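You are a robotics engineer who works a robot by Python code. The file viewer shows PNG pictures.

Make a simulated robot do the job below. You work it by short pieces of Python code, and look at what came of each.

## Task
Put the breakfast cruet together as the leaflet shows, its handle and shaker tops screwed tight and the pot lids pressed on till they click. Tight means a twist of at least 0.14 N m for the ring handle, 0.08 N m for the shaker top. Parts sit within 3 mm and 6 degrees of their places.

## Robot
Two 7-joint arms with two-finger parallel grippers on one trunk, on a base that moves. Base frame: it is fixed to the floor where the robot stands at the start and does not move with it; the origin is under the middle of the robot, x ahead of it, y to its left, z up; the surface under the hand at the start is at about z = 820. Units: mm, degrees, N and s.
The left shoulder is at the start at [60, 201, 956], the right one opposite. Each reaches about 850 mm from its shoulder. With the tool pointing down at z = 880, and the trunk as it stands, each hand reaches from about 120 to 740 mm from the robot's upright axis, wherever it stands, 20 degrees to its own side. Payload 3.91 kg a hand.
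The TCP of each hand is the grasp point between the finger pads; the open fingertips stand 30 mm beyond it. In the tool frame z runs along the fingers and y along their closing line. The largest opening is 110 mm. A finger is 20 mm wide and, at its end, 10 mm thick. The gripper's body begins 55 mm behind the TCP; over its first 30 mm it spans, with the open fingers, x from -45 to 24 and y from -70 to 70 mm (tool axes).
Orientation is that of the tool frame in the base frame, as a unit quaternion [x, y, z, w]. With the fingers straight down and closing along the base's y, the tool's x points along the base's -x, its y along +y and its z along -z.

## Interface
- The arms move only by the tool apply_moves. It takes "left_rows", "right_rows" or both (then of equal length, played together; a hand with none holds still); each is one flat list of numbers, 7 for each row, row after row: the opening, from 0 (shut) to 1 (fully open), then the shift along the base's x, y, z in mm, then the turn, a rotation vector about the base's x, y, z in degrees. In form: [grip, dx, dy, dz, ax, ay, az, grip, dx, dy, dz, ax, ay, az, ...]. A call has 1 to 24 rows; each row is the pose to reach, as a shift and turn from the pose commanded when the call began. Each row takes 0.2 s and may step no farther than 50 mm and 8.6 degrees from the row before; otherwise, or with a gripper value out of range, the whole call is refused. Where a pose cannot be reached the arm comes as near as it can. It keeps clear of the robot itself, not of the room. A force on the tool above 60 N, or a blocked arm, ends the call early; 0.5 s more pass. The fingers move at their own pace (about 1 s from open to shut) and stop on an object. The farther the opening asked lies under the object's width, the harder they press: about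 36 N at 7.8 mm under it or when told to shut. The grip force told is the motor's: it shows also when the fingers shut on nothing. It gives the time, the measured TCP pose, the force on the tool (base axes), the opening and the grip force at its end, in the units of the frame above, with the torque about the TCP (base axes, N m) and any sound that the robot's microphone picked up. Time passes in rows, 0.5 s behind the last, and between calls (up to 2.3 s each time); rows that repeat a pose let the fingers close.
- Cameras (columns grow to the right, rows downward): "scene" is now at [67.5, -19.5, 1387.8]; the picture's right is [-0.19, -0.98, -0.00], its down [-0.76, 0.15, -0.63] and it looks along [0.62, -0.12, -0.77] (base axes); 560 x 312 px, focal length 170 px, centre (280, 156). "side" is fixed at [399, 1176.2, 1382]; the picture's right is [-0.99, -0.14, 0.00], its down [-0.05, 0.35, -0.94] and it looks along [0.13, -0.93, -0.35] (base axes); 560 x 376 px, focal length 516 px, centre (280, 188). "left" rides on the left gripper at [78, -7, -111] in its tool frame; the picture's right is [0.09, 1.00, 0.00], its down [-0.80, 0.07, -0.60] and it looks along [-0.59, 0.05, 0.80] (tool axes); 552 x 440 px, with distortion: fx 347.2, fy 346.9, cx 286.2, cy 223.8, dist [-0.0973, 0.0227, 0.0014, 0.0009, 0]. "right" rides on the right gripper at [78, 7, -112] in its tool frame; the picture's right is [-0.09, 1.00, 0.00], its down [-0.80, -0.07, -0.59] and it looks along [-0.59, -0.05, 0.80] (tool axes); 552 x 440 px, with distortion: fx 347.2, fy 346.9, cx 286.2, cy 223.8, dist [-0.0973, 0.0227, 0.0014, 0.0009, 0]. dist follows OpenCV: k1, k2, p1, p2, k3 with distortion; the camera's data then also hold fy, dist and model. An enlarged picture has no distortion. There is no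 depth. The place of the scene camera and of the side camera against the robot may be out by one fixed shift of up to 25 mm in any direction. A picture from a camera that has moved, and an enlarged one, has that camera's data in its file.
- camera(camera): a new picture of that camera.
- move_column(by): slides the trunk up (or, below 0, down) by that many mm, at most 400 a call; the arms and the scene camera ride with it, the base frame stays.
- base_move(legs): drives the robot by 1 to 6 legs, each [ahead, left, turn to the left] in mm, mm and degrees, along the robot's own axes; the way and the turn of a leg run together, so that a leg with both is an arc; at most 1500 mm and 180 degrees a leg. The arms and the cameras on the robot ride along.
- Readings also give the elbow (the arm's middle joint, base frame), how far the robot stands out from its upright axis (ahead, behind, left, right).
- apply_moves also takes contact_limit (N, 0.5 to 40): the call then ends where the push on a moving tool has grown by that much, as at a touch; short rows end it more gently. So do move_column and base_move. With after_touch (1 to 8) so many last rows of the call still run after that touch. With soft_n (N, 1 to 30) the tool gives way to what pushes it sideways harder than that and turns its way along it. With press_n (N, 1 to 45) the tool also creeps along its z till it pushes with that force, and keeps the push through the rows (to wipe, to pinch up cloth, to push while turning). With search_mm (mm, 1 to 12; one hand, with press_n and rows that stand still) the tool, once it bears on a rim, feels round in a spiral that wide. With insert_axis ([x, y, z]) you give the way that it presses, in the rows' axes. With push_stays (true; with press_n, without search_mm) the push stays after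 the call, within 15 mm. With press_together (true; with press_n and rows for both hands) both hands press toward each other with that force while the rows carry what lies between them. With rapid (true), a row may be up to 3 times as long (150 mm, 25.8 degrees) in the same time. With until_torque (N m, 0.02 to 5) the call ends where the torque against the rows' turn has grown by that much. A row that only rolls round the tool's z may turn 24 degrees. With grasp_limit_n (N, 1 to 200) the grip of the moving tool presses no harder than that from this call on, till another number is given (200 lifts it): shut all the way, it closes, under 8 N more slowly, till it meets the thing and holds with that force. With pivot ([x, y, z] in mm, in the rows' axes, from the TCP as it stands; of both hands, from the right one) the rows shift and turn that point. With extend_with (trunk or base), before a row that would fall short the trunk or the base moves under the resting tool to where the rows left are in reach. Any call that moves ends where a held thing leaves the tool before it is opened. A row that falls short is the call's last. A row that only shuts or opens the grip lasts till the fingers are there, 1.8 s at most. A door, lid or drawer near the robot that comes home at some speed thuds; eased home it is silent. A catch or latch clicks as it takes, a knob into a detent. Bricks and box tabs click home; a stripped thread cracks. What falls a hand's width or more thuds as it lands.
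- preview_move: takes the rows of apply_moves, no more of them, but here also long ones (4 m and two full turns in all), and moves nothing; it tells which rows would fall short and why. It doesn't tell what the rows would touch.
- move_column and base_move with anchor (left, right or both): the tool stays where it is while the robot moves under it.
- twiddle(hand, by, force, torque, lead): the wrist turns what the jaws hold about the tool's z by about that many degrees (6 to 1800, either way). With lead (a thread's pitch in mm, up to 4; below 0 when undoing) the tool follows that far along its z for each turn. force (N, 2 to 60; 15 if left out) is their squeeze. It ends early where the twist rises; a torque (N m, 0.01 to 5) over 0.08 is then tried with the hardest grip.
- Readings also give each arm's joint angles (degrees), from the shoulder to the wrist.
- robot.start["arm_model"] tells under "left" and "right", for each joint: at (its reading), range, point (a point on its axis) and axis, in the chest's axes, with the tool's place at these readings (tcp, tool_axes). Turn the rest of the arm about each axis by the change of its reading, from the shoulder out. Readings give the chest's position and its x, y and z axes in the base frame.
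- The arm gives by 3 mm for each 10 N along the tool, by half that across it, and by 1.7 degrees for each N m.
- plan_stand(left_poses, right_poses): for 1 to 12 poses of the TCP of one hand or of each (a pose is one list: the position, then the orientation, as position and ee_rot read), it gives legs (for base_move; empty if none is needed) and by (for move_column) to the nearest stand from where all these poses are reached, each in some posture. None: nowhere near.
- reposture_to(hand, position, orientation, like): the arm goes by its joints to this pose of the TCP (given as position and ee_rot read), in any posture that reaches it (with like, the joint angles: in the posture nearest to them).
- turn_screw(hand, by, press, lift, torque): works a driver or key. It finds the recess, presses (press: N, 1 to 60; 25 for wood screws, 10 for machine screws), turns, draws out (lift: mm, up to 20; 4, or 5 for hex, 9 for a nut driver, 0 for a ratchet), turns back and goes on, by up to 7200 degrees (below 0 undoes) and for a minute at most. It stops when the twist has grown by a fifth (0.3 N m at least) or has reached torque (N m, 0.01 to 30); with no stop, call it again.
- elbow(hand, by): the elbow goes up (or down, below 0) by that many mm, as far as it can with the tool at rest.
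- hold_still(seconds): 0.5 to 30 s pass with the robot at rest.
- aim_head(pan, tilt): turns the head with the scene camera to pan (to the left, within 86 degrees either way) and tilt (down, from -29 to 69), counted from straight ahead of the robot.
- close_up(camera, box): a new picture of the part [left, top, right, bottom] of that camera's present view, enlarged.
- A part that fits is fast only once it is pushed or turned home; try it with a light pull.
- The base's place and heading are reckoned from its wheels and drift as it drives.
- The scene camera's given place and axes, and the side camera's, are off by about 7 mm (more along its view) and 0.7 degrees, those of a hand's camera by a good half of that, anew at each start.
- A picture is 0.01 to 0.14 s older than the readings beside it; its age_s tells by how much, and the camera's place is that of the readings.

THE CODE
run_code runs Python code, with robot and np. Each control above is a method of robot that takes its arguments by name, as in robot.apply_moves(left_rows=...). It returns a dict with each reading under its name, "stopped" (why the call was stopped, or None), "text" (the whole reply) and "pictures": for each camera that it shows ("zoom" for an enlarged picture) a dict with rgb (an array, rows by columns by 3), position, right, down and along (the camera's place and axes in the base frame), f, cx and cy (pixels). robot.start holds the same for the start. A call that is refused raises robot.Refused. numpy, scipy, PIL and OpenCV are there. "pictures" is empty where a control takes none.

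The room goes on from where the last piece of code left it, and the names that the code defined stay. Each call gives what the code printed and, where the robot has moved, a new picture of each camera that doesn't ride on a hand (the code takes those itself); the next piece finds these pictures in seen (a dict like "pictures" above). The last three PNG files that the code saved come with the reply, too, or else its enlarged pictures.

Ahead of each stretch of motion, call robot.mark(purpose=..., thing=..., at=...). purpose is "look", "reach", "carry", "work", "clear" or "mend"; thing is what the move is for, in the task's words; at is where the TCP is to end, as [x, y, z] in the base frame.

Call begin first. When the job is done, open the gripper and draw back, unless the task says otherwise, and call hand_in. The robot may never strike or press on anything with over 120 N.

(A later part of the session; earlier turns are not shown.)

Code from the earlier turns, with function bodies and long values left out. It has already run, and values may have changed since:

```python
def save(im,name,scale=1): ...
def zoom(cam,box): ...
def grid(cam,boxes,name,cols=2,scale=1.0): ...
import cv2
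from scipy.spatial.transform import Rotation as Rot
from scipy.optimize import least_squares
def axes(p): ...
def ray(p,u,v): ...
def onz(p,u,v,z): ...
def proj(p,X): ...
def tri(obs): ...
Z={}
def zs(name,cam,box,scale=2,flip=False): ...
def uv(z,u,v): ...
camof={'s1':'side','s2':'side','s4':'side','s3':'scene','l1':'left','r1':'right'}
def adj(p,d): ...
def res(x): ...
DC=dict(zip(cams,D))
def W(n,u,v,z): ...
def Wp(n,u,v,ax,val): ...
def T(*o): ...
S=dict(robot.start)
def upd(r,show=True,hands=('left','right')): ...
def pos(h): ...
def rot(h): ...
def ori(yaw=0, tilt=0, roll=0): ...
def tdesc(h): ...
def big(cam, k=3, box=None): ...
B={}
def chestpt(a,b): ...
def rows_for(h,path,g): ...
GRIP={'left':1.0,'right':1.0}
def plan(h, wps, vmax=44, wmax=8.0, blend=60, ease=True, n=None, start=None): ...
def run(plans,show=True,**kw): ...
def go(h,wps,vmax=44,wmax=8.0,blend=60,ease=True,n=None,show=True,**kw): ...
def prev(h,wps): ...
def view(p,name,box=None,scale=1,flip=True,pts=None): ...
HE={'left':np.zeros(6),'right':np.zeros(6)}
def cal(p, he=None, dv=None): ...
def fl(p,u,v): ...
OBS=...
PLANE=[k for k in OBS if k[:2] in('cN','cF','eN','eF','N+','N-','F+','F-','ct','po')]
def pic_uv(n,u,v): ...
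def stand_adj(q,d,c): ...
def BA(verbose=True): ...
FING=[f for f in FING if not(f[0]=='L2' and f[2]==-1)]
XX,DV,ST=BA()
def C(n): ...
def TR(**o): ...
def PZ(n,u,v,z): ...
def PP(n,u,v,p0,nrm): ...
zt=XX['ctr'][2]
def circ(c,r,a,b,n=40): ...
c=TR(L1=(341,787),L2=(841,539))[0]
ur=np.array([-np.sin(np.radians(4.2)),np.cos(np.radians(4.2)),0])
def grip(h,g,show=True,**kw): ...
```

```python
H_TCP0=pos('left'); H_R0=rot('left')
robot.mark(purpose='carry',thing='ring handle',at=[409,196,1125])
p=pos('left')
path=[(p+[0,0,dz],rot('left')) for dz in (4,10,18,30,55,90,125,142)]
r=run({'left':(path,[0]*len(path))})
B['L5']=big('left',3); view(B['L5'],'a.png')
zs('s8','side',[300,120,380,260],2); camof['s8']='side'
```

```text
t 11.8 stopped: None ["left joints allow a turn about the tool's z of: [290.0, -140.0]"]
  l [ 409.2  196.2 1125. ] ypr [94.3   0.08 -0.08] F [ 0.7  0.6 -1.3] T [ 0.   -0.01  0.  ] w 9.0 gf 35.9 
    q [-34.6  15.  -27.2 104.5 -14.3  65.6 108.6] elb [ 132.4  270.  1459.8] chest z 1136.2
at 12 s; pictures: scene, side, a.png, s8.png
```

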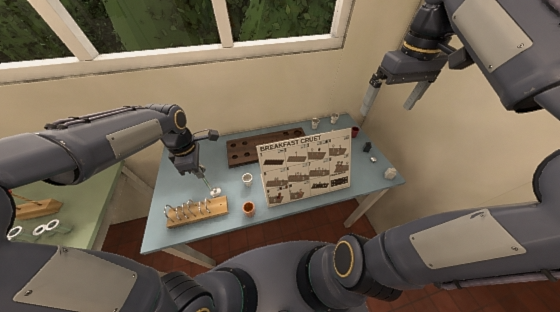

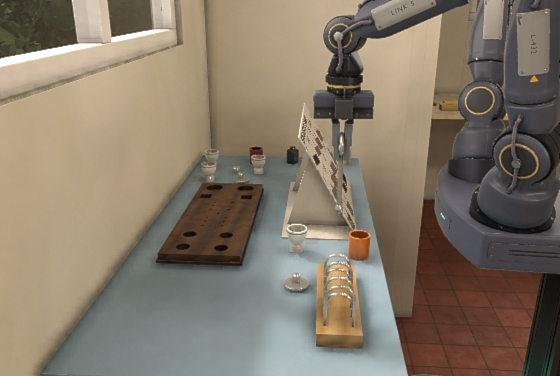

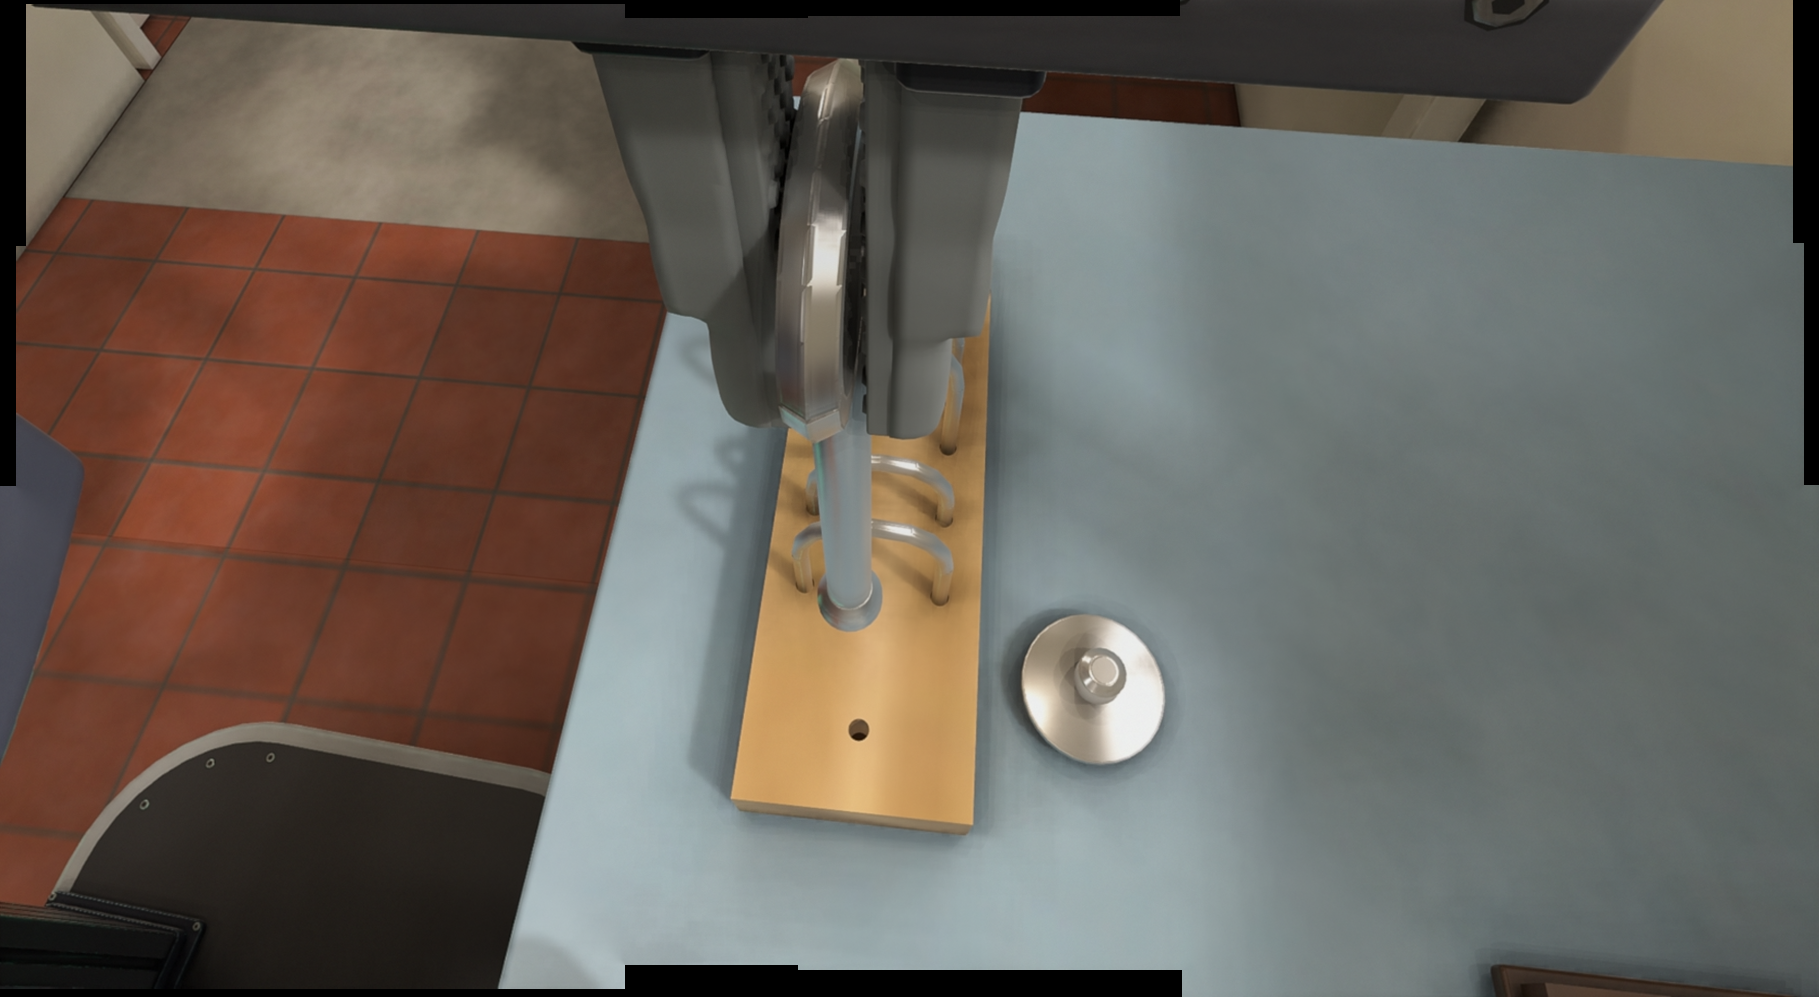

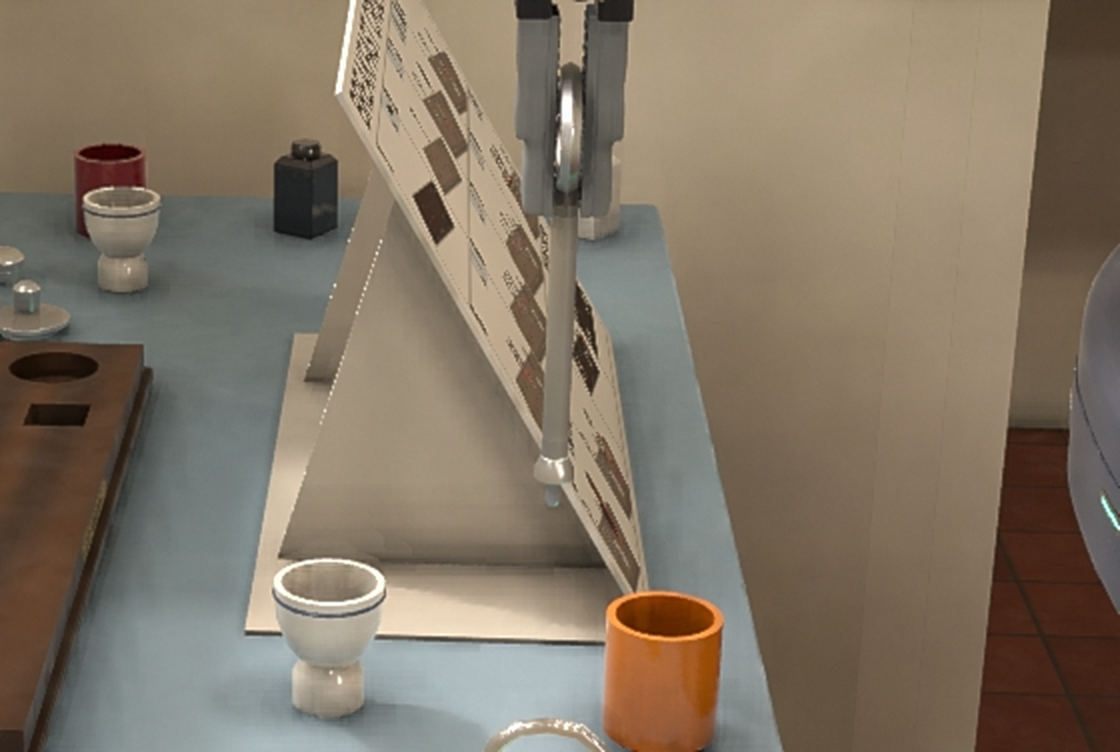

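```python
for k,o in dict(rackFR=(972,825),rackNR=(731,799),rackFRb=(967,835),rackNRb=(740,810),lid1=(1104,670)).items(): OBS[k]['L5']=o
XX,DV,ST=BA()
rh=PZ('L5',858.5,730,XX['rackFR'][2]); print('rack hole',rh,'in tool',H_R0.inv().apply(rh-H_TCP0),'dia',PZ('L5',848,730,848.3)-PZ('L5',869,730,848.3))
print('stud',Wp('s8',553,507,1,196),Wp('s8',553,478,1,196))
robot.mark(purpose='carry',thing='ring handle',at=[589,6,1125])
upd(robot.base_move(legs=[[180,-190,0]]))
print(S['robot x, y, heading'],S['stands out'],S['chest position'])
B['L6']=big('left'); B['R2']=big('right'); B['L6']['stand']=1; B['R2']['stand']=1
view(B['L6'],'a.png'); view(B['R2'],'b.png')
```

```text
HE {'left': array([-1.25, -3.88,  3.35,  0.07,  0.27, -0.27]), 'right': array([ 2.38,  0.92, -1.1 , -0.77, -0.5 ,  0.08])} sd [0.62 0.4  1.1  0.09 0.1  0.12 0.65 0.45 1.15 0.12 0.13 0.1 ] side [-12.2    1.24  14.53  -0.15  -0.12   0.05] fing [ 9.32  1.44 29.78] rms 0.6406687812778251
stands []
L0 [-0.32 -0.59  0.32 -0.09 -0.01  0.03]
L1 [ 0.22  0.27 -0.27  0.1   0.03  0.04]
L2 [ 0.08  0.11 -0.07  0.   -0.01 -0.07]
L5 [ 0.05  0.02  0.06  0.   -0.01  0.02]
R0 [-0.06 -0.05 -0.23 -0.01  0.04  0.03]
R1 [ 0.02  0.09  0.2   0.03 -0.07 -0.01]
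[('R1', 'x1', array([ 3. , -0.6])), ('L2', 'rackNRb', array([0.2, 2.3])), ('L2', 'fing', array([ 0.3, -3.6])), ('L2', 'fing', array([ 0.2, -4. ]))]
rack hole [409.52 196.62 848.42] in tool [ -0.97  -0.3  134.28] dia [-7.1  -1.19  0.  ]
stud [408.49 196.   978.03] [408.94 196.   989.99]
t 14.0 stopped: None []
  l [ 588.4    2.1 1124.3] ypr [94.3   0.08 -0.08] F [ 0.7  0.1 -1.5] T [-0.01  0.03  0.02] w 9.0 gf 36.0 
    q [-34.5  15.  -27.2 104.5 -14.3  65.6 108.6] elb [ 311.    72.6 1459.7] chest z 1134.3
  r [ 528.9 -528.5 1351.2] ypr [-0.23  0.11  0.11] F [-0.8 -0.2 -0.8] T [0. 0. 0.] w 109.9 gf 0.1 
    q [ 21.4  -1.1  24.4  71.6 -20.7 109.3  -3.8] elb [ 233.  -509.9 1451.6] chest z 1134.3
[178.4, -192.5, 0.1] [467.0, 287.0, 327.0, 406.0] [180.9, -194.7, 1134.3]
at 14 s; pictures: scene, side, a.png, b.png
```

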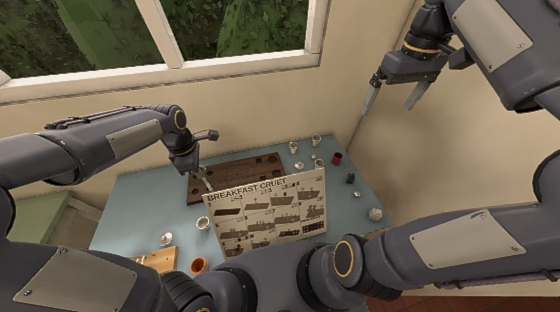

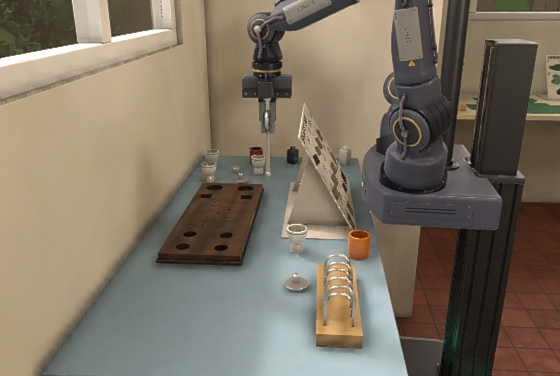

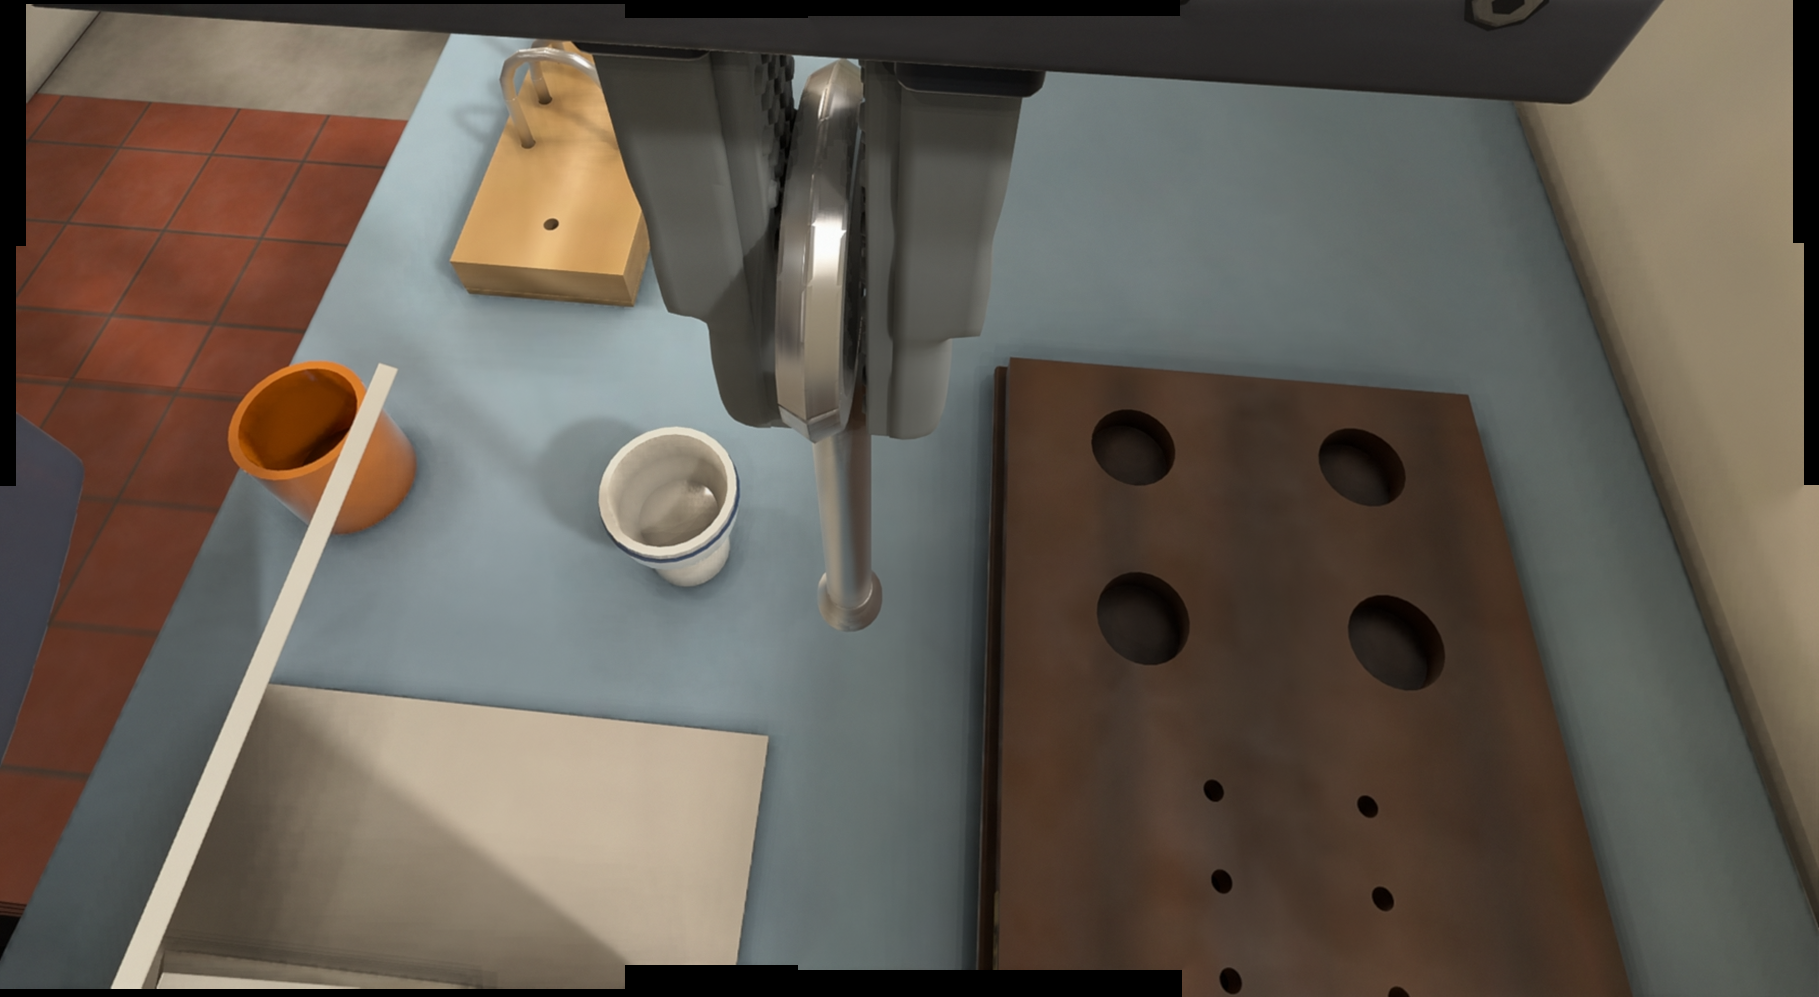

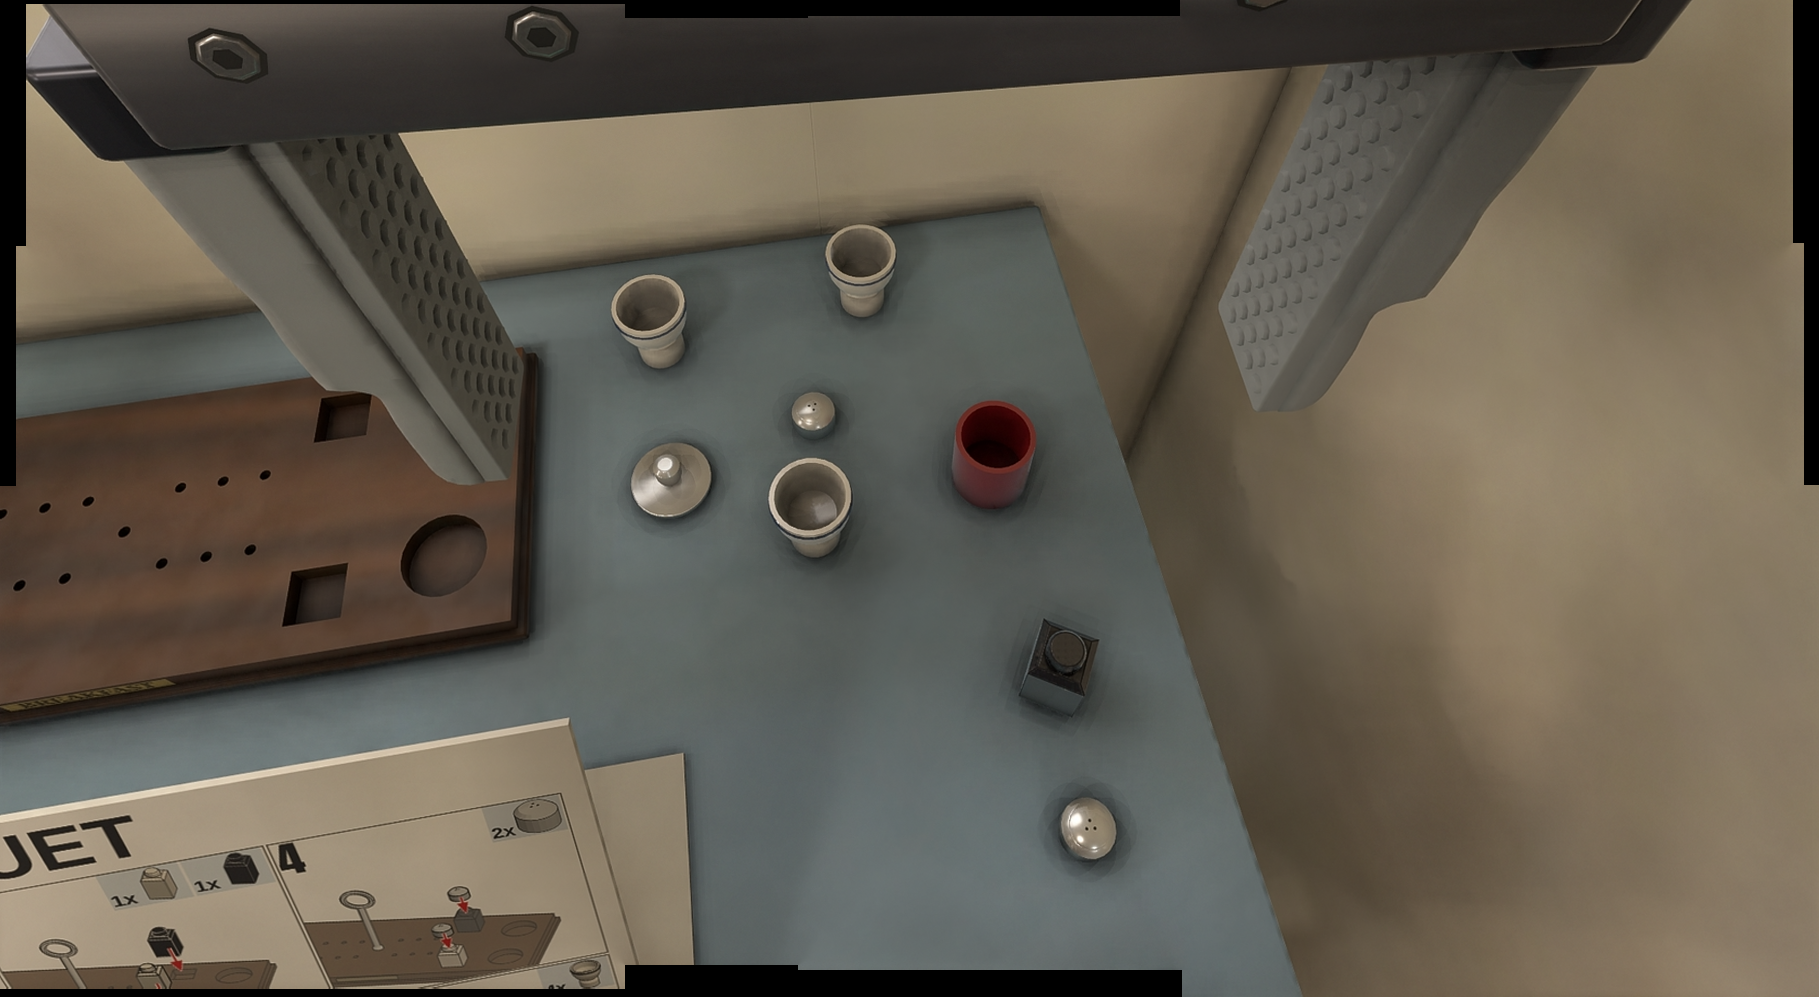

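```python
CUR=1
for n in B: B[n].setdefault('stand',0)
STO={}
def hole(n,u,v,r=16):
    # centre of a small dark hole near display point (u,v)
    im=B[n]['rgb'][::-1,::-1].astype(float).sum(2); u0,v0=int(round(u)),int(round(v))
    a=im[max(v0-r,0):v0+r+1,max(u0-r,0):u0+r+1]; oy,ox=max(v0-r,0),max(u0-r,0)
    bg=np.median(np.r_[a[0],a[-1],a[:,0],a[:,-1]]); lo=np.percentile(a,2)
    m=(a<bg-(bg-lo)*.42).astype(np.uint8); k,lab=cv2.connectedComponents(m)
    best=max(range(1,k),key=lambda i:(lab==i).sum()); ys,xs=np.nonzero(lab==best)
    hull=cv2.convexHull(np.c_[xs,ys].astype(np.int32)); M=cv2.moments(hull)
    return (M['m10']/M['m00']+ox,M['m01']/M['m00']+oy)
def add(n,**o):
    for k,a in o.items():
        k=k.replace('p_','+').replace('m_','-')
        if k[:2] in('N+','N-','F+','F-','ct'): a=hole(n,*a,r=22 if n>='L6' and n[0]=='L' else 13)
        OBS.setdefault(k,{})[n]=a
for k in OBS:
    if k[:2] in('N+','N-','F+','F-','ct'):
        for n in OBS[k]:
            if n in B: OBS[k][n]=hole(n,*OBS[k][n],r=12)
add('L6',rackFR=(624,274),rackNR=(451,262),rackFRb=(634,305),rackNRb=(469,292),cNL=(1011,358),cFL=(1468,395),eN2=(1133,447),eF2=(1362,467),eN1=(1143,618),eF1=(1396,642),Np_3=(1213,790),Np_2=(1221,881),Fp_3=(1367,806),Fp_2=(1382,898),plate=(768,736),cup1=(668,488),rackhole=(551,224))
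add('L5',rackhole=(858.5,730))
add('R2',Fm_1=(180,488),Fm_2=(223,481),Fm_3=(265,475),Nm_1=(161,564),Nm_2=(206,557),Nm_3=(250,550),ctr=(124,532),Fp_1=(88,501),Fp_2=(44,508),Np_1=(64,579),Np_2=(19,586),cFR=(523,348),cNR=(511,621),lid2=(665,464),cup4=(810,495),red=(995,435),top1=(1091,825),TR=(568,718),top2=(812,406),potN=(444,555),cupmid=(648,305),cupfar=(861,254),black=(1067,650),x5=(265,845))
add('R1',TR=(1029,254),top2=(1045,181),x5=(798,351)); add('L1',top2=(1791,259))
OBS['cNR']['s4']=(644,301); OBS['potN']['s4']=(553,323); OBS['cupmid']['s4']=(350,187); OBS['cupfar']['s4']=(368,118); OBS['black']['s4']=(811,95)
def BA(verbose=True):
    names=[k for k in OBS if len(OBS[k])>1]; vs=sorted({n for k in names for n in OBS[k] if n in B}); sts=sorted({B[n]['stand'] for n in vs}-{CUR}); ns=len(sts)
    PL=[i for i,k in enumerate(names) if k[:2] in('cN','cF','eN','eF','N+','N-','F+','F-','ct','po','sq')]
    X0=np.array([XX[k] if k in XX else tri([((cal(B[n]) if n in B else adj(Z[n],DC['side'])),)+pic_uv(n,*o)[1:] for n,o in OBS[k].items()])[0] for k in names])
    per={n:np.array([(i,)+pic_uv(n,*OBS[k][n])[1:] for i,k in enumerate(names) if n in OBS[k]]) for n in {n for k in names for n in OBS[k]}}
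    nv=len(vs); o1=21+6*nv; o2=o1+3*ns; RK=[names.index(k) for k in('rackFR','rackNR','rackFL','rackNL','rackhole')]
    def res(x,lab=None):
        he={'left':x[:6],'right':x[6:12]}; ds=x[12:18]; fa=x[18:21]; dv=x[21:o1].reshape(-1,6); st=x[o1:o2].reshape(-1,3); X=x[o2:].reshape(-1,3)
        r=[x[0:3]/2.5,x[3:6]/.3,x[6:9]/2.5,x[9:12]/.3,ds[:3]/20,ds[3:]/.7,(fa-[10,0,30])/[1.5,1,1.0],(dv/[.4,.4,.4,.1,.1,.1]).ravel(),(st/[15,15,1.5]).ravel()]
        for n,a in per.items():
            if n in B:
                q=cal(B[n],he[B[n]['cam']],dv[vs.index(n)]); sg=1.0; k=B[n]['stand']
                if k!=CUR: q=stand_adj(q,st[sts.index(k)],np.array([700.,-70,0]))
            else: q=adj(Z[n],ds); sg=.7
            e=(proj(q,X[a[:,0].astype(int)])-a[:,1:])/sg; r.append(e.ravel())
            if lab is not None: lab+=[(n,names[int(i)],ee) for i,ee in zip(a[:,0],e)]
        for n,w,sx,sy,u,v in FING:
            p=B[n]; e=(proj(cal(p,he[p['cam']]),p['tcp']+p['R'].apply([sx*fa[0],sy*(w/2+fa[1]),fa[2]]))[0]-fl(p,u,v))/2.5; r.append(e)
            if lab is not None: lab.append((n,'fing',e))
        zz=X[PL,2]; r.append((zz-zz.mean())/.15); zz=X[RK,2]; r.append((zz-zz.mean())/.15)
        return np.concatenate(r)
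    x0=np.r_[HE['left'],HE['right'],DC['side'],10,0,30,np.zeros(6*nv+3*ns),X0.ravel()]
    s=least_squares(res,x0,loss='soft_l1',f_scale=2,x_scale='jac',max_nfev=25); x=s.x; lab=[]; res(x,lab)
    HE['left']=x[:6].copy(); HE['right']=x[6:12].copy(); DC['side']=x[12:18].copy()
    sd_=np.sqrt(np.diag(np.linalg.inv(s.jac.T@s.jac)))
    XX.update(zip(names,x[o2:].reshape(-1,3))); DV.update(zip(vs,x[21:o1].reshape(-1,6))); STO.clear(); STO.update(zip(sts,x[o1:o2].reshape(-1,3)))
    if verbose:
        print('HE',HE,'sd',sd_[:12],'side',DC['side'],'fing',x[18:21],'rms',np.sqrt((s.fun**2).mean())); print('stands',STO)
        for n in vs: print(n,DV[n])
        print([(a,b,np.round(e,1)) for a,b,e in lab if np.abs(e).max()>2.5])
def C(n,dv=True):
    p=B[n]; q=cal(p,None,DV.get(n) if dv else None); k=p['stand']
    if k!=CUR and k in STO: q=stand_adj(q,STO[k],np.array([700.,-70,0]))
    return q
def shot(n,cam,k=3,box=None):
    B[n]=big(cam,k,box); B[n]['stand']=CUR; return B[n]
BA()
for k in XX: print(k,XX[k],end='; ')
```

```text
HE {'left': array([-1.69, -3.64,  3.61,  0.11,  0.35, -0.22]), 'right': array([ 1.92,  1.44, -0.88, -0.63, -0.41,  0.18])} sd [0.58 0.36 1.12 0.09 0.1  0.11 0.61 0.41 1.14 0.1  0.12 0.1 ] side [-10.55  -0.48  12.25  -0.19  -0.12  -0.01] fing [ 9.29  1.29 29.72] rms 0.58942588296414
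stands {0: array([ 0.19, -2.45, -0.02])}
L0 [-0.5  -0.83  0.22 -0.1   0.01  0.03]
L1 [ 0.38  0.26 -0.35  0.09  0.05  0.03]
L2 [ 0.1   0.1  -0.23 -0.03 -0.01 -0.13]
L5 [ 0.01 -0.02  0.08 -0.01 -0.01  0.03]
L6 [ 0.02  0.16  0.3   0.06 -0.01  0.08]
R0 [-0.13  0.01 -0.25 -0.    0.05  0.06]
R1 [ 0.09  0.26  0.26  0.08 -0.07  0.03]
R2 [-0.01 -0.16 -0.04 -0.05 -0.03 -0.09]
[('R1', 'x1', array([ 2.8, -0.5])), ('L2', 'fing', array([ 0. , -3.7])), ('L2', 'fing', array([ 0.3, -4. ]))]
rackFR [451.51 172.27 846.9 ]; rackNR [371.74 166.47 846.89]; rackFRb [451.68 172.41 821.41]; rackNRb [371.97 166.64 821.38]; rackFL [434.11 421.84 846.9 ]; rackNL [354.46 416.83 846.94]; lid1 [492.3  227.78 848.34]; cNL [627.24 157.74 846.63]; cFL [816.54 171.79 846.67]; cFR [ 849.53 -308.    846.64]; eN2 [679.42 124.98 846.66]; eN1 [684.33  56.9  846.68]; eF2 [769.57 131.35 846.68]; eF1 [774.3   63.36 846.67]; N+3 [708.26   3.68 846.69]; N+2 [710.08 -22.29 846.68]; N+1 [711.98 -48.25 846.69]; F+3 [758.14   7.25 846.68]; F+2 [760.04 -18.74 846.68]; F+1 [762.1  -44.66 846.67]; ctr [738.9  -74.44 846.69]; F-3 [ 769.51 -152.6   846.68]; F-2 [ 767.71 -126.58  846.7 ]; F-1 [ 765.97 -100.56  846.68]; N-1 [ 715.97 -104.14  846.68]; N-2 [ 717.81 -130.06  846.68]; N-3 [ 719.42 -156.04  846.68]; potF [ 800.56 -269.22  846.67]; cup1 [508.12  63.93 879.41]; plate [555.5   -0.23 822.42]; x1 [ 462.15 -116.5   982.63]; x2 [ 418.62 -120.65  906.1 ]; TL [ 514.58   -2.99 1085.61]; x3 [ 476.46 -318.11  981.4 ]; x4 [ 435.62 -321.29  895.19]; BR [ 390.73 -431.61  830.8 ]; BL [363.96 -13.25 821.7 ]; lid2 [ 750.91 -409.73  847.06]; white [ 412.33 -656.78  884.09]; whiteb [ 392.12 -666.12  815.7 ]; top1 [ 525.   -637.61  841.58]; cup4 [ 706.24 -501.9   879.65]; red [ 736.33 -618.6   876.37]; rackhole [409.67 194.3  846.92];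 cNR [ 660.34 -321.24  846.65]; TR [ 543.74 -421.86 1084.4 ]; top2 [ 787.6  -505.95  840.8 ]; potN [ 704.42 -275.96  846.68]; cupmid [ 853.7  -400.77  880.37]; cupfar [ 882.34 -547.67  879.95]; black [ 603.4  -635.4   882.21]; x5 [ 518.86 -314.46 1058.61];
at 14 s; pictures: none, as the robot has not moved
```

```python
BM={'ctr':(0,0)}
for s_,sg in(('+',1),('-',-1)):
    for i,u_ in enumerate((28,54,80)): BM[f'N{s_}{i+1}']=(-25,sg*u_); BM[f'F{s_}{i+1}']=(25,sg*u_)
def fitboard(pts,z=None):
    ks=list(pts); A=np.array([BM[k] for k in ks],float); X=np.array([pts[k][:2] for k in ks])
    a=A-A.mean(0); b=X-X.mean(0); th=np.arctan2((a[:,0]*b[:,1]-a[:,1]*b[:,0]).sum(),(a*b).sum()); Rm=np.array([[np.cos(th),-np.sin(th)],[np.sin(th),np.cos(th)]])
    c=X.mean(0)-Rm@A.mean(0); sc_=np.sqrt((b*b).sum()/(a*a).sum())
    return np.r_[c,np.degrees(th)],sc_,np.abs(A@Rm.T+c-X).max()
BD,sc_,e=fitboard({k:XX[k] for k in BM}); ZB=XX['ctr'][2]; print(BD,sc_,e)
def bw(v,u,z=0,bd=None):
    bd=BD if bd is None else bd; t=np.radians(bd[2]); return np.array([bd[0]+v*np.cos(t)-u*np.sin(t),bd[1]+v*np.sin(t)+u*np.cos(t),ZB+z])
def wb(p,bd=None):
    bd=BD if bd is None else bd; t=np.radians(bd[2]); d=np.array(p[:2])-bd[:2]; return np.array([d[0]*np.cos(t)+d[1]*np.sin(t),-d[0]*np.sin(t)+d[1]*np.cos(t)])
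for k in('eN1','eN2','eF1','eF2','potN','potF','cNL','cFR'): print(k,wb(XX[k]))
def tool_pt(n,u,v,z):
    # point of a held thing in the tool frame, on the tool plane z
    p=B[n]; o,d=ray(cal(p),*fl(p,u,v)); o=p['R'].inv().apply(o-p['tcp']); d=p['R'].inv().apply(d); return o+d*(z-o[2])/d[2]
print([tool_pt('L6',850,598,z) for z in (131,133,135)])
robot.mark(purpose='carry',thing='ring handle',at=list(bw(0,0,153)))
tgt=bw(0,0,155)-ori(94.1).apply([-1,-.3,0])
go('left',[(tgt+[-25,15,75],ori(94.1),0),(tgt,None,0)],vmax=40)
shot('L7','left',4,[130,20,430,200]); view(B['L7'],'a.png',scale=1.3); print(B['L7']['rgb'].shape)
zs('s9','side',[180,150,270,240],2); camof['s9']='side'
```

```text
[738.91 -74.42   4.05] 1.001194104761674 0.22003569332900952
eN1 [-45.18 134.84]
eN2 [-45.27 203.1 ]
eF1 [ 45.02 134.94]
eF2 [ 45.11 203.09]
potN [ -48.63 -198.61]
potF [  47.74 -198.66]
cNL [-95.01 239.46]
cFR [  93.86 -240.81]
[array([  1.63,   0.66, 131.  ]), array([  0.99,   0.75, 133.  ]), array([  0.36,   0.85, 135.  ])]
t 15.8 stopped: None ["left joints allow a turn about the tool's z of: [310.0, -100.0]"]
  l [ 739.   -76.4 1000.5] ypr [94.3   0.08 -0.08] F [ 0.3 -0.5 -1.1] T [-0.02 -0.01  0.01] w 9.0 gf 36.4 
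    q [-24.6  50.9 -21.8  76.9  -3.4  57.7 106. ] elb [ 478.7  -23.4 1370.1] chest z 1134.4
(768, 1282, 3)
at 16 s; pictures: scene, side, a.png, s9.png
```

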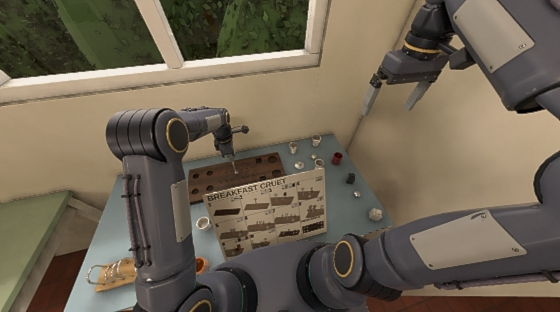

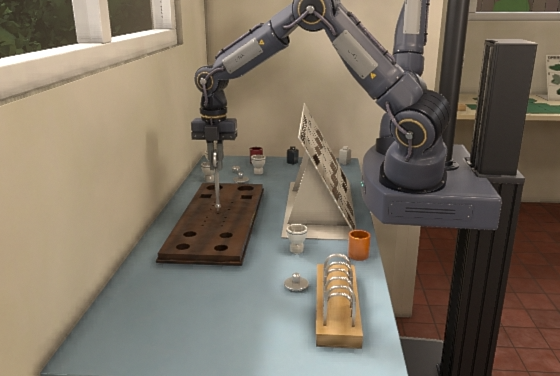

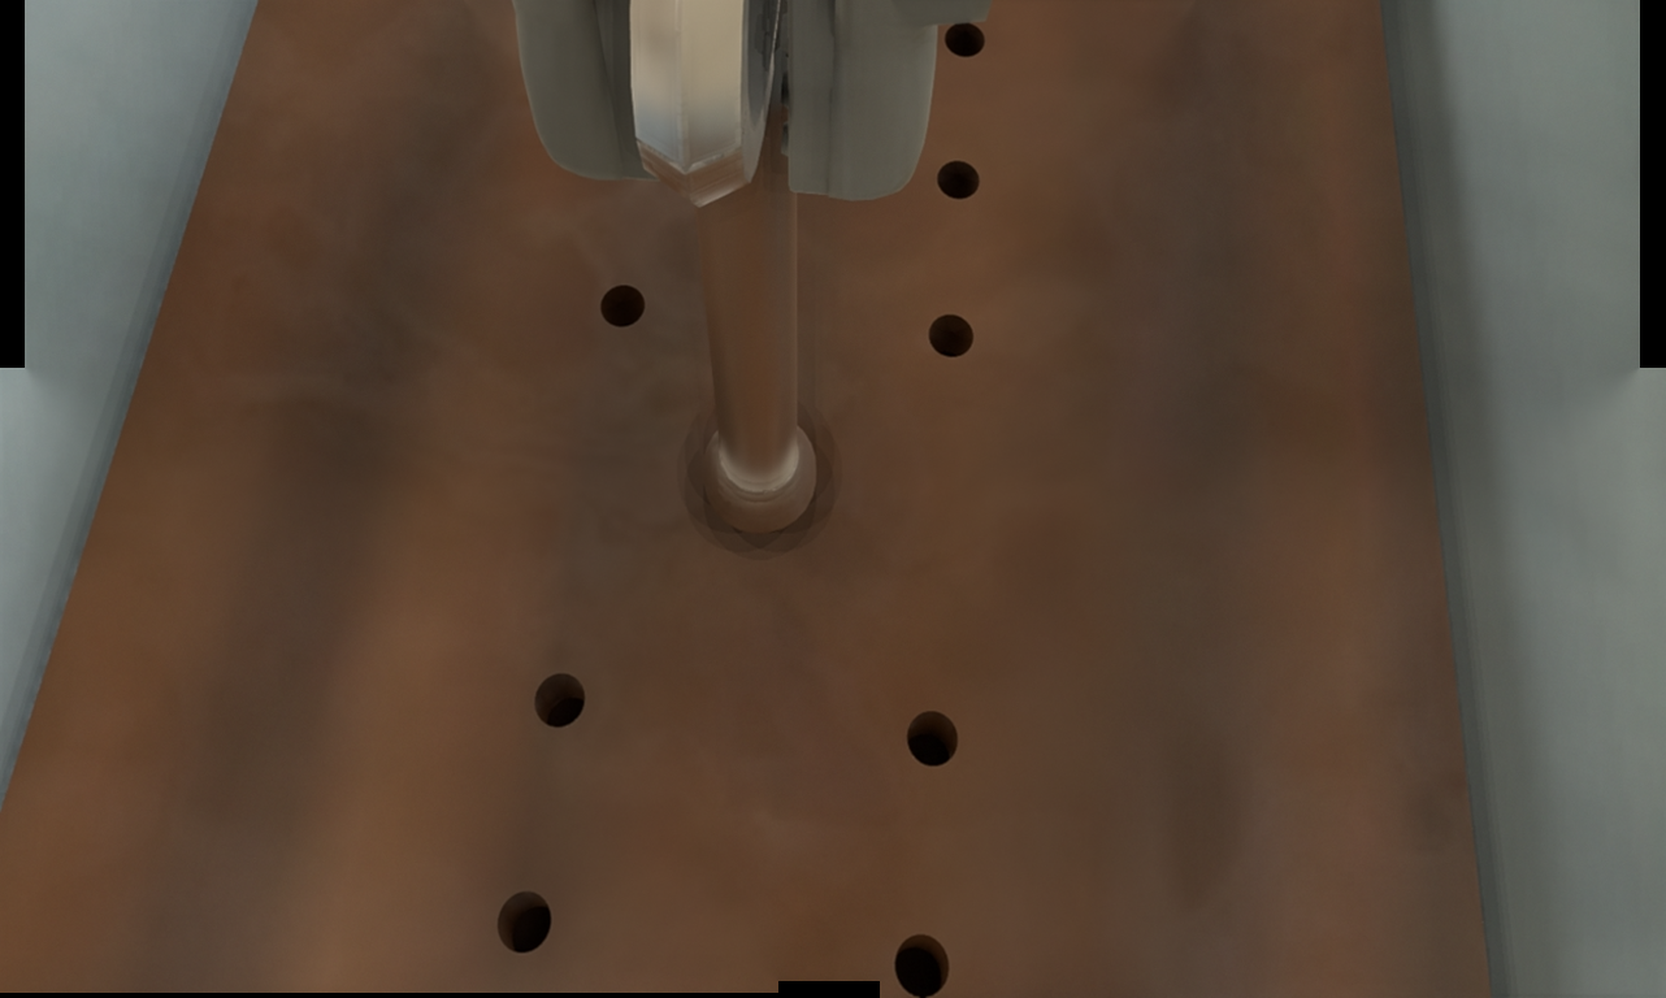

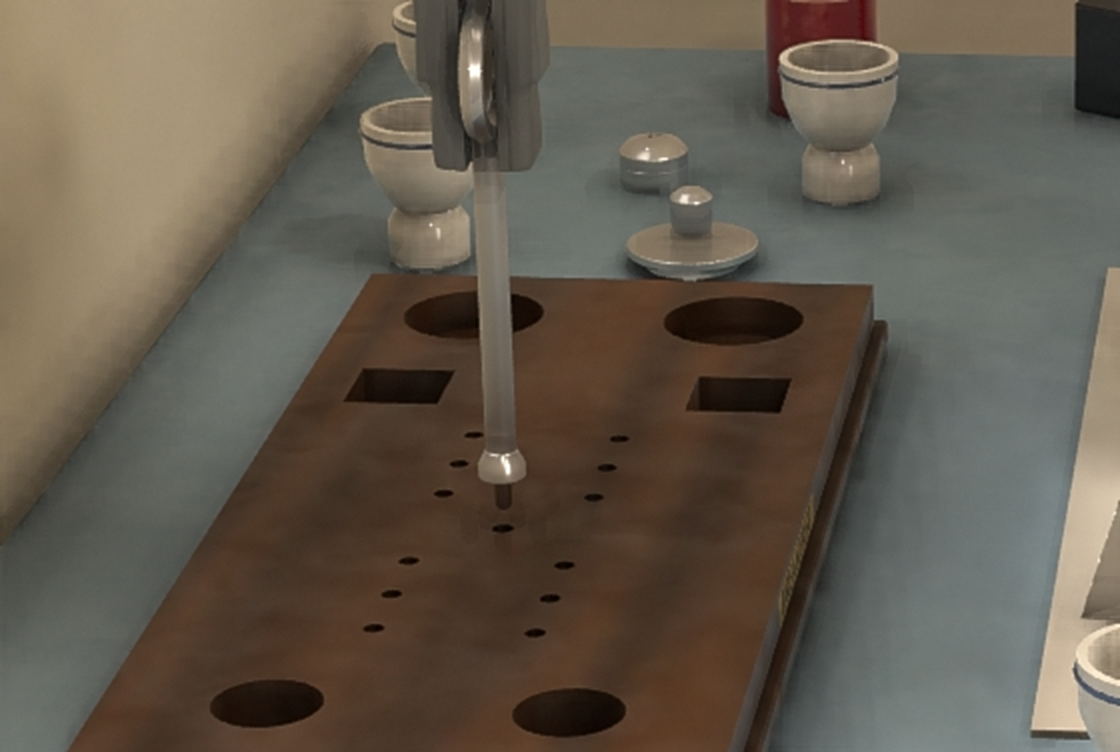

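```python
def findholes(n,keys,bd=None,draw=None):
    q=C(n,False); p=B[n]; out={}; Hh,Ww=p['rgb'].shape[:2]
    for k in keys:
        X=bw(*BM[k],0,bd); u,v=fl(p,*proj(q,X)[0]); rr=3.6*p['f']/np.dot(X-q['position'],q['along'])
        if not(rr<u<Ww-rr and rr<v<Hh-rr): continue
        a=hole(n,u,v,int(rr*1.9)); a=hole(n,*a,int(rr*1.5)); out[k]=a
    return out
def boardfrom(n,keys,show=True):
    o=findholes(n,keys); q=C(n,False); pts={k:onz(q,*fl(B[n],*a),ZB) for k,a in o.items()}
    bd,sc_,e=fitboard(pts)
    if show: print(n,'board',bd,'scale %.4f err %.2f'%(sc_,e),list(o))
    return bd,o
bd,o=boardfrom('L7',['N+1','F+1','F+2','F+3','N-1','F-1','N-2','F-2'])
q=C('L7',False); zc=ZB+17.9
l=onz(q,*fl(B['L7'],705/1.3,470/1.3),zc+1); r_=onz(q,*fl(B['L7'],816/1.3,476/1.3),zc+1); nr=onz(q,*fl(B['L7'],758/1.3,533/1.3),zc)
print(wb(l,bd),wb(r_,bd),wb(nr,bd))
view(q,'a.png',[480,260,700,480],4,pts=np.vstack([circ(bw(0,0,17.9,bd),7.3,[1,0,0],[0,1,0],24),[bw(*BM[k],0,bd) for k in o]]))
```

```text
L7 board [738.16 -75.25   4.  ] scale 1.0062 err 0.49 ['N+1', 'F+1', 'F+2', 'F+3', 'N-1', 'F-1', 'N-2', 'F-2']
[-8.   -1.52] [ 6.94 -0.9 ] [-0.07 -8.8 ]
at 16 s; pictures: a.png
```

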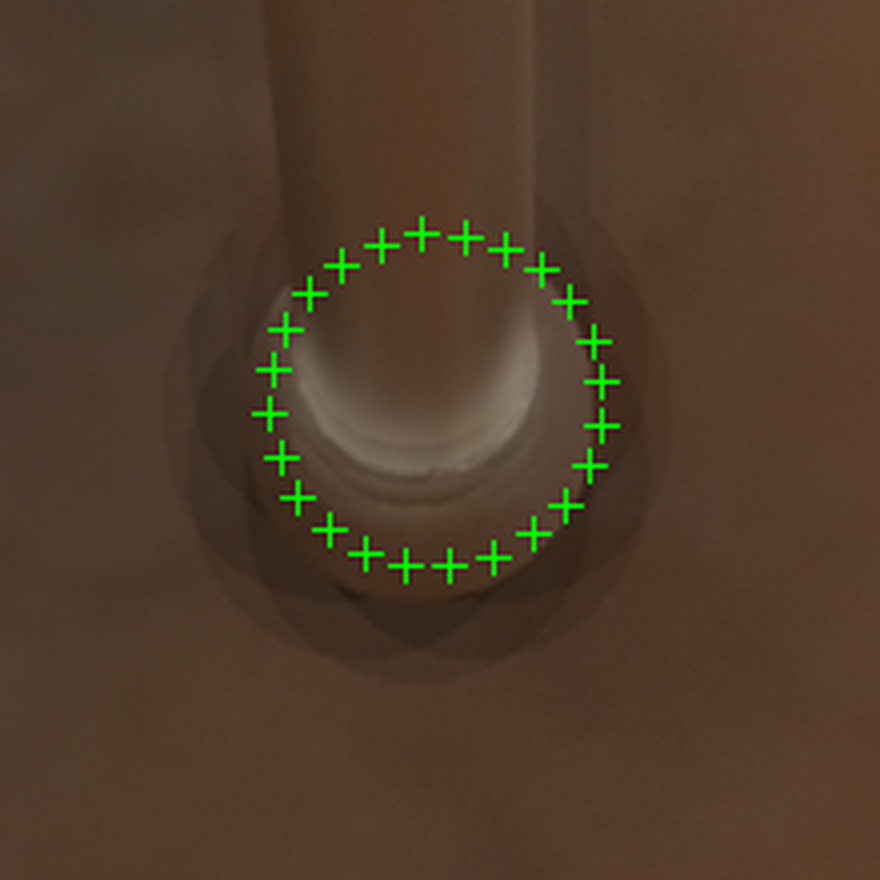

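```python
def rel(h,steps,g=None,show=True,**kw):
    # steps: list of (dx,dy,dz[,ax,ay,az]) from the commanded pose
    g=GRIP[h] if g is None else g; rows=[]
    for s in steps: rows+=[float(g)]+[float(x) for x in (list(s)+[0,0,0])[:6]]
    GRIP[h]=g
    return upd(robot.apply_moves(**{h+'_rows':rows},**kw),show,(h,))
robot.mark(purpose='carry',thing='ring handle',at=[739.3,-75.2,985])
r=rel('left',[(.3,1.2,-3),(.3,1.2,-6),(.3,1.2,-8.5),(.3,1.2,-11),(.3,1.2,-13.5),(.3,1.2,-16),(.3,1.2,-18.5)],contact_limit=4)
zs('s9','side',[195,180,245,230],2)
```

```text
t 17.7 stopped: stopped in row 7 (left hand): the force on the tool changed by as much as was asked; the commanded pose now lies on the row's line, as far along as the tool got ["left joints allow a turn about the tool's z of: [310.0, -100.0]", "stopped in row 7 (left hand): the force on the tool changed by as much as was asked; the commanded pose now lies on the row's line, as far along as the tool got"]
  l [739.6 -74.8 987.3] ypr [94.3   0.08 -0.08] F [ 0.3  0.6 -1. ] T [-0.01 -0.02 -0.04] w 9.0 gf 36.0 
    q [-23.9  52.2 -21.7  77.3  -3.2  55.9 105.7] elb [ 482.3  -21.3 1365.6] chest z 1134.3
at 18 s; pictures: scene, side, s9.png
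```

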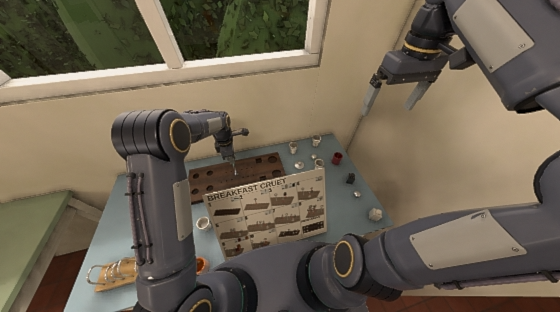

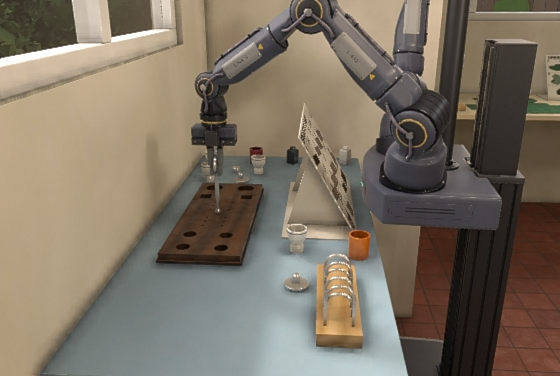

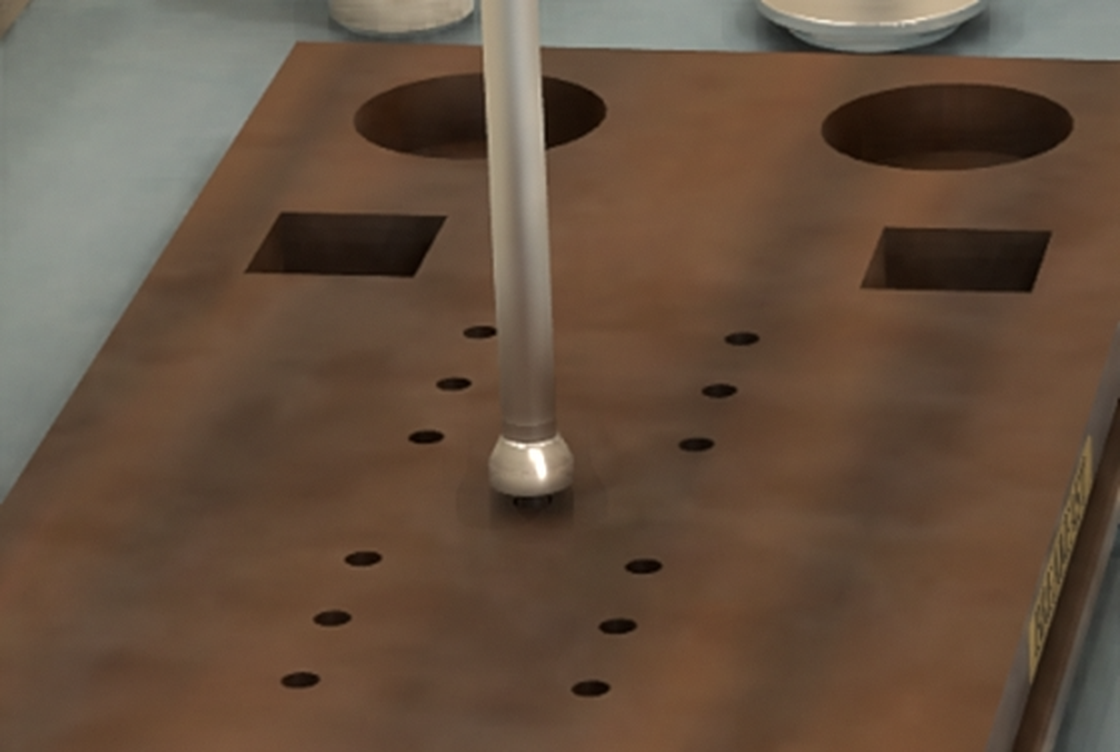

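```python
robot.mark(purpose='work',thing='ring handle',at=[739.6,-74.8,984])
def turn(h,deg,step=15,**kw):
    n=int(np.ceil(abs(deg)/step)); return rel(h,[(0,0,0,0,0,-deg*(i+1)/n) for i in range(n)],**kw)
r=turn('left',270,15,press_n=4,until_torque=0.12)
zs('s9','side',[195,180,245,230],2)
```

```text
t 21.8 stopped: None ["left joints allow a turn about the tool's z of: [40.0, -360.0]"]
  l [738.8 -74.1 985. ] ypr [-176.1     0.23    0.12] F [ 1.7 -2.3  4.4] T [0.09 0.02 0.03] w 9.0 gf 36.3 
    q [   7.7   54.5   32.1   77.6  -49.6   67.9 -137. ] elb [ 512.   110.  1307.5] chest z 1134.4
at 22 s; pictures: scene, side, s9.png
```

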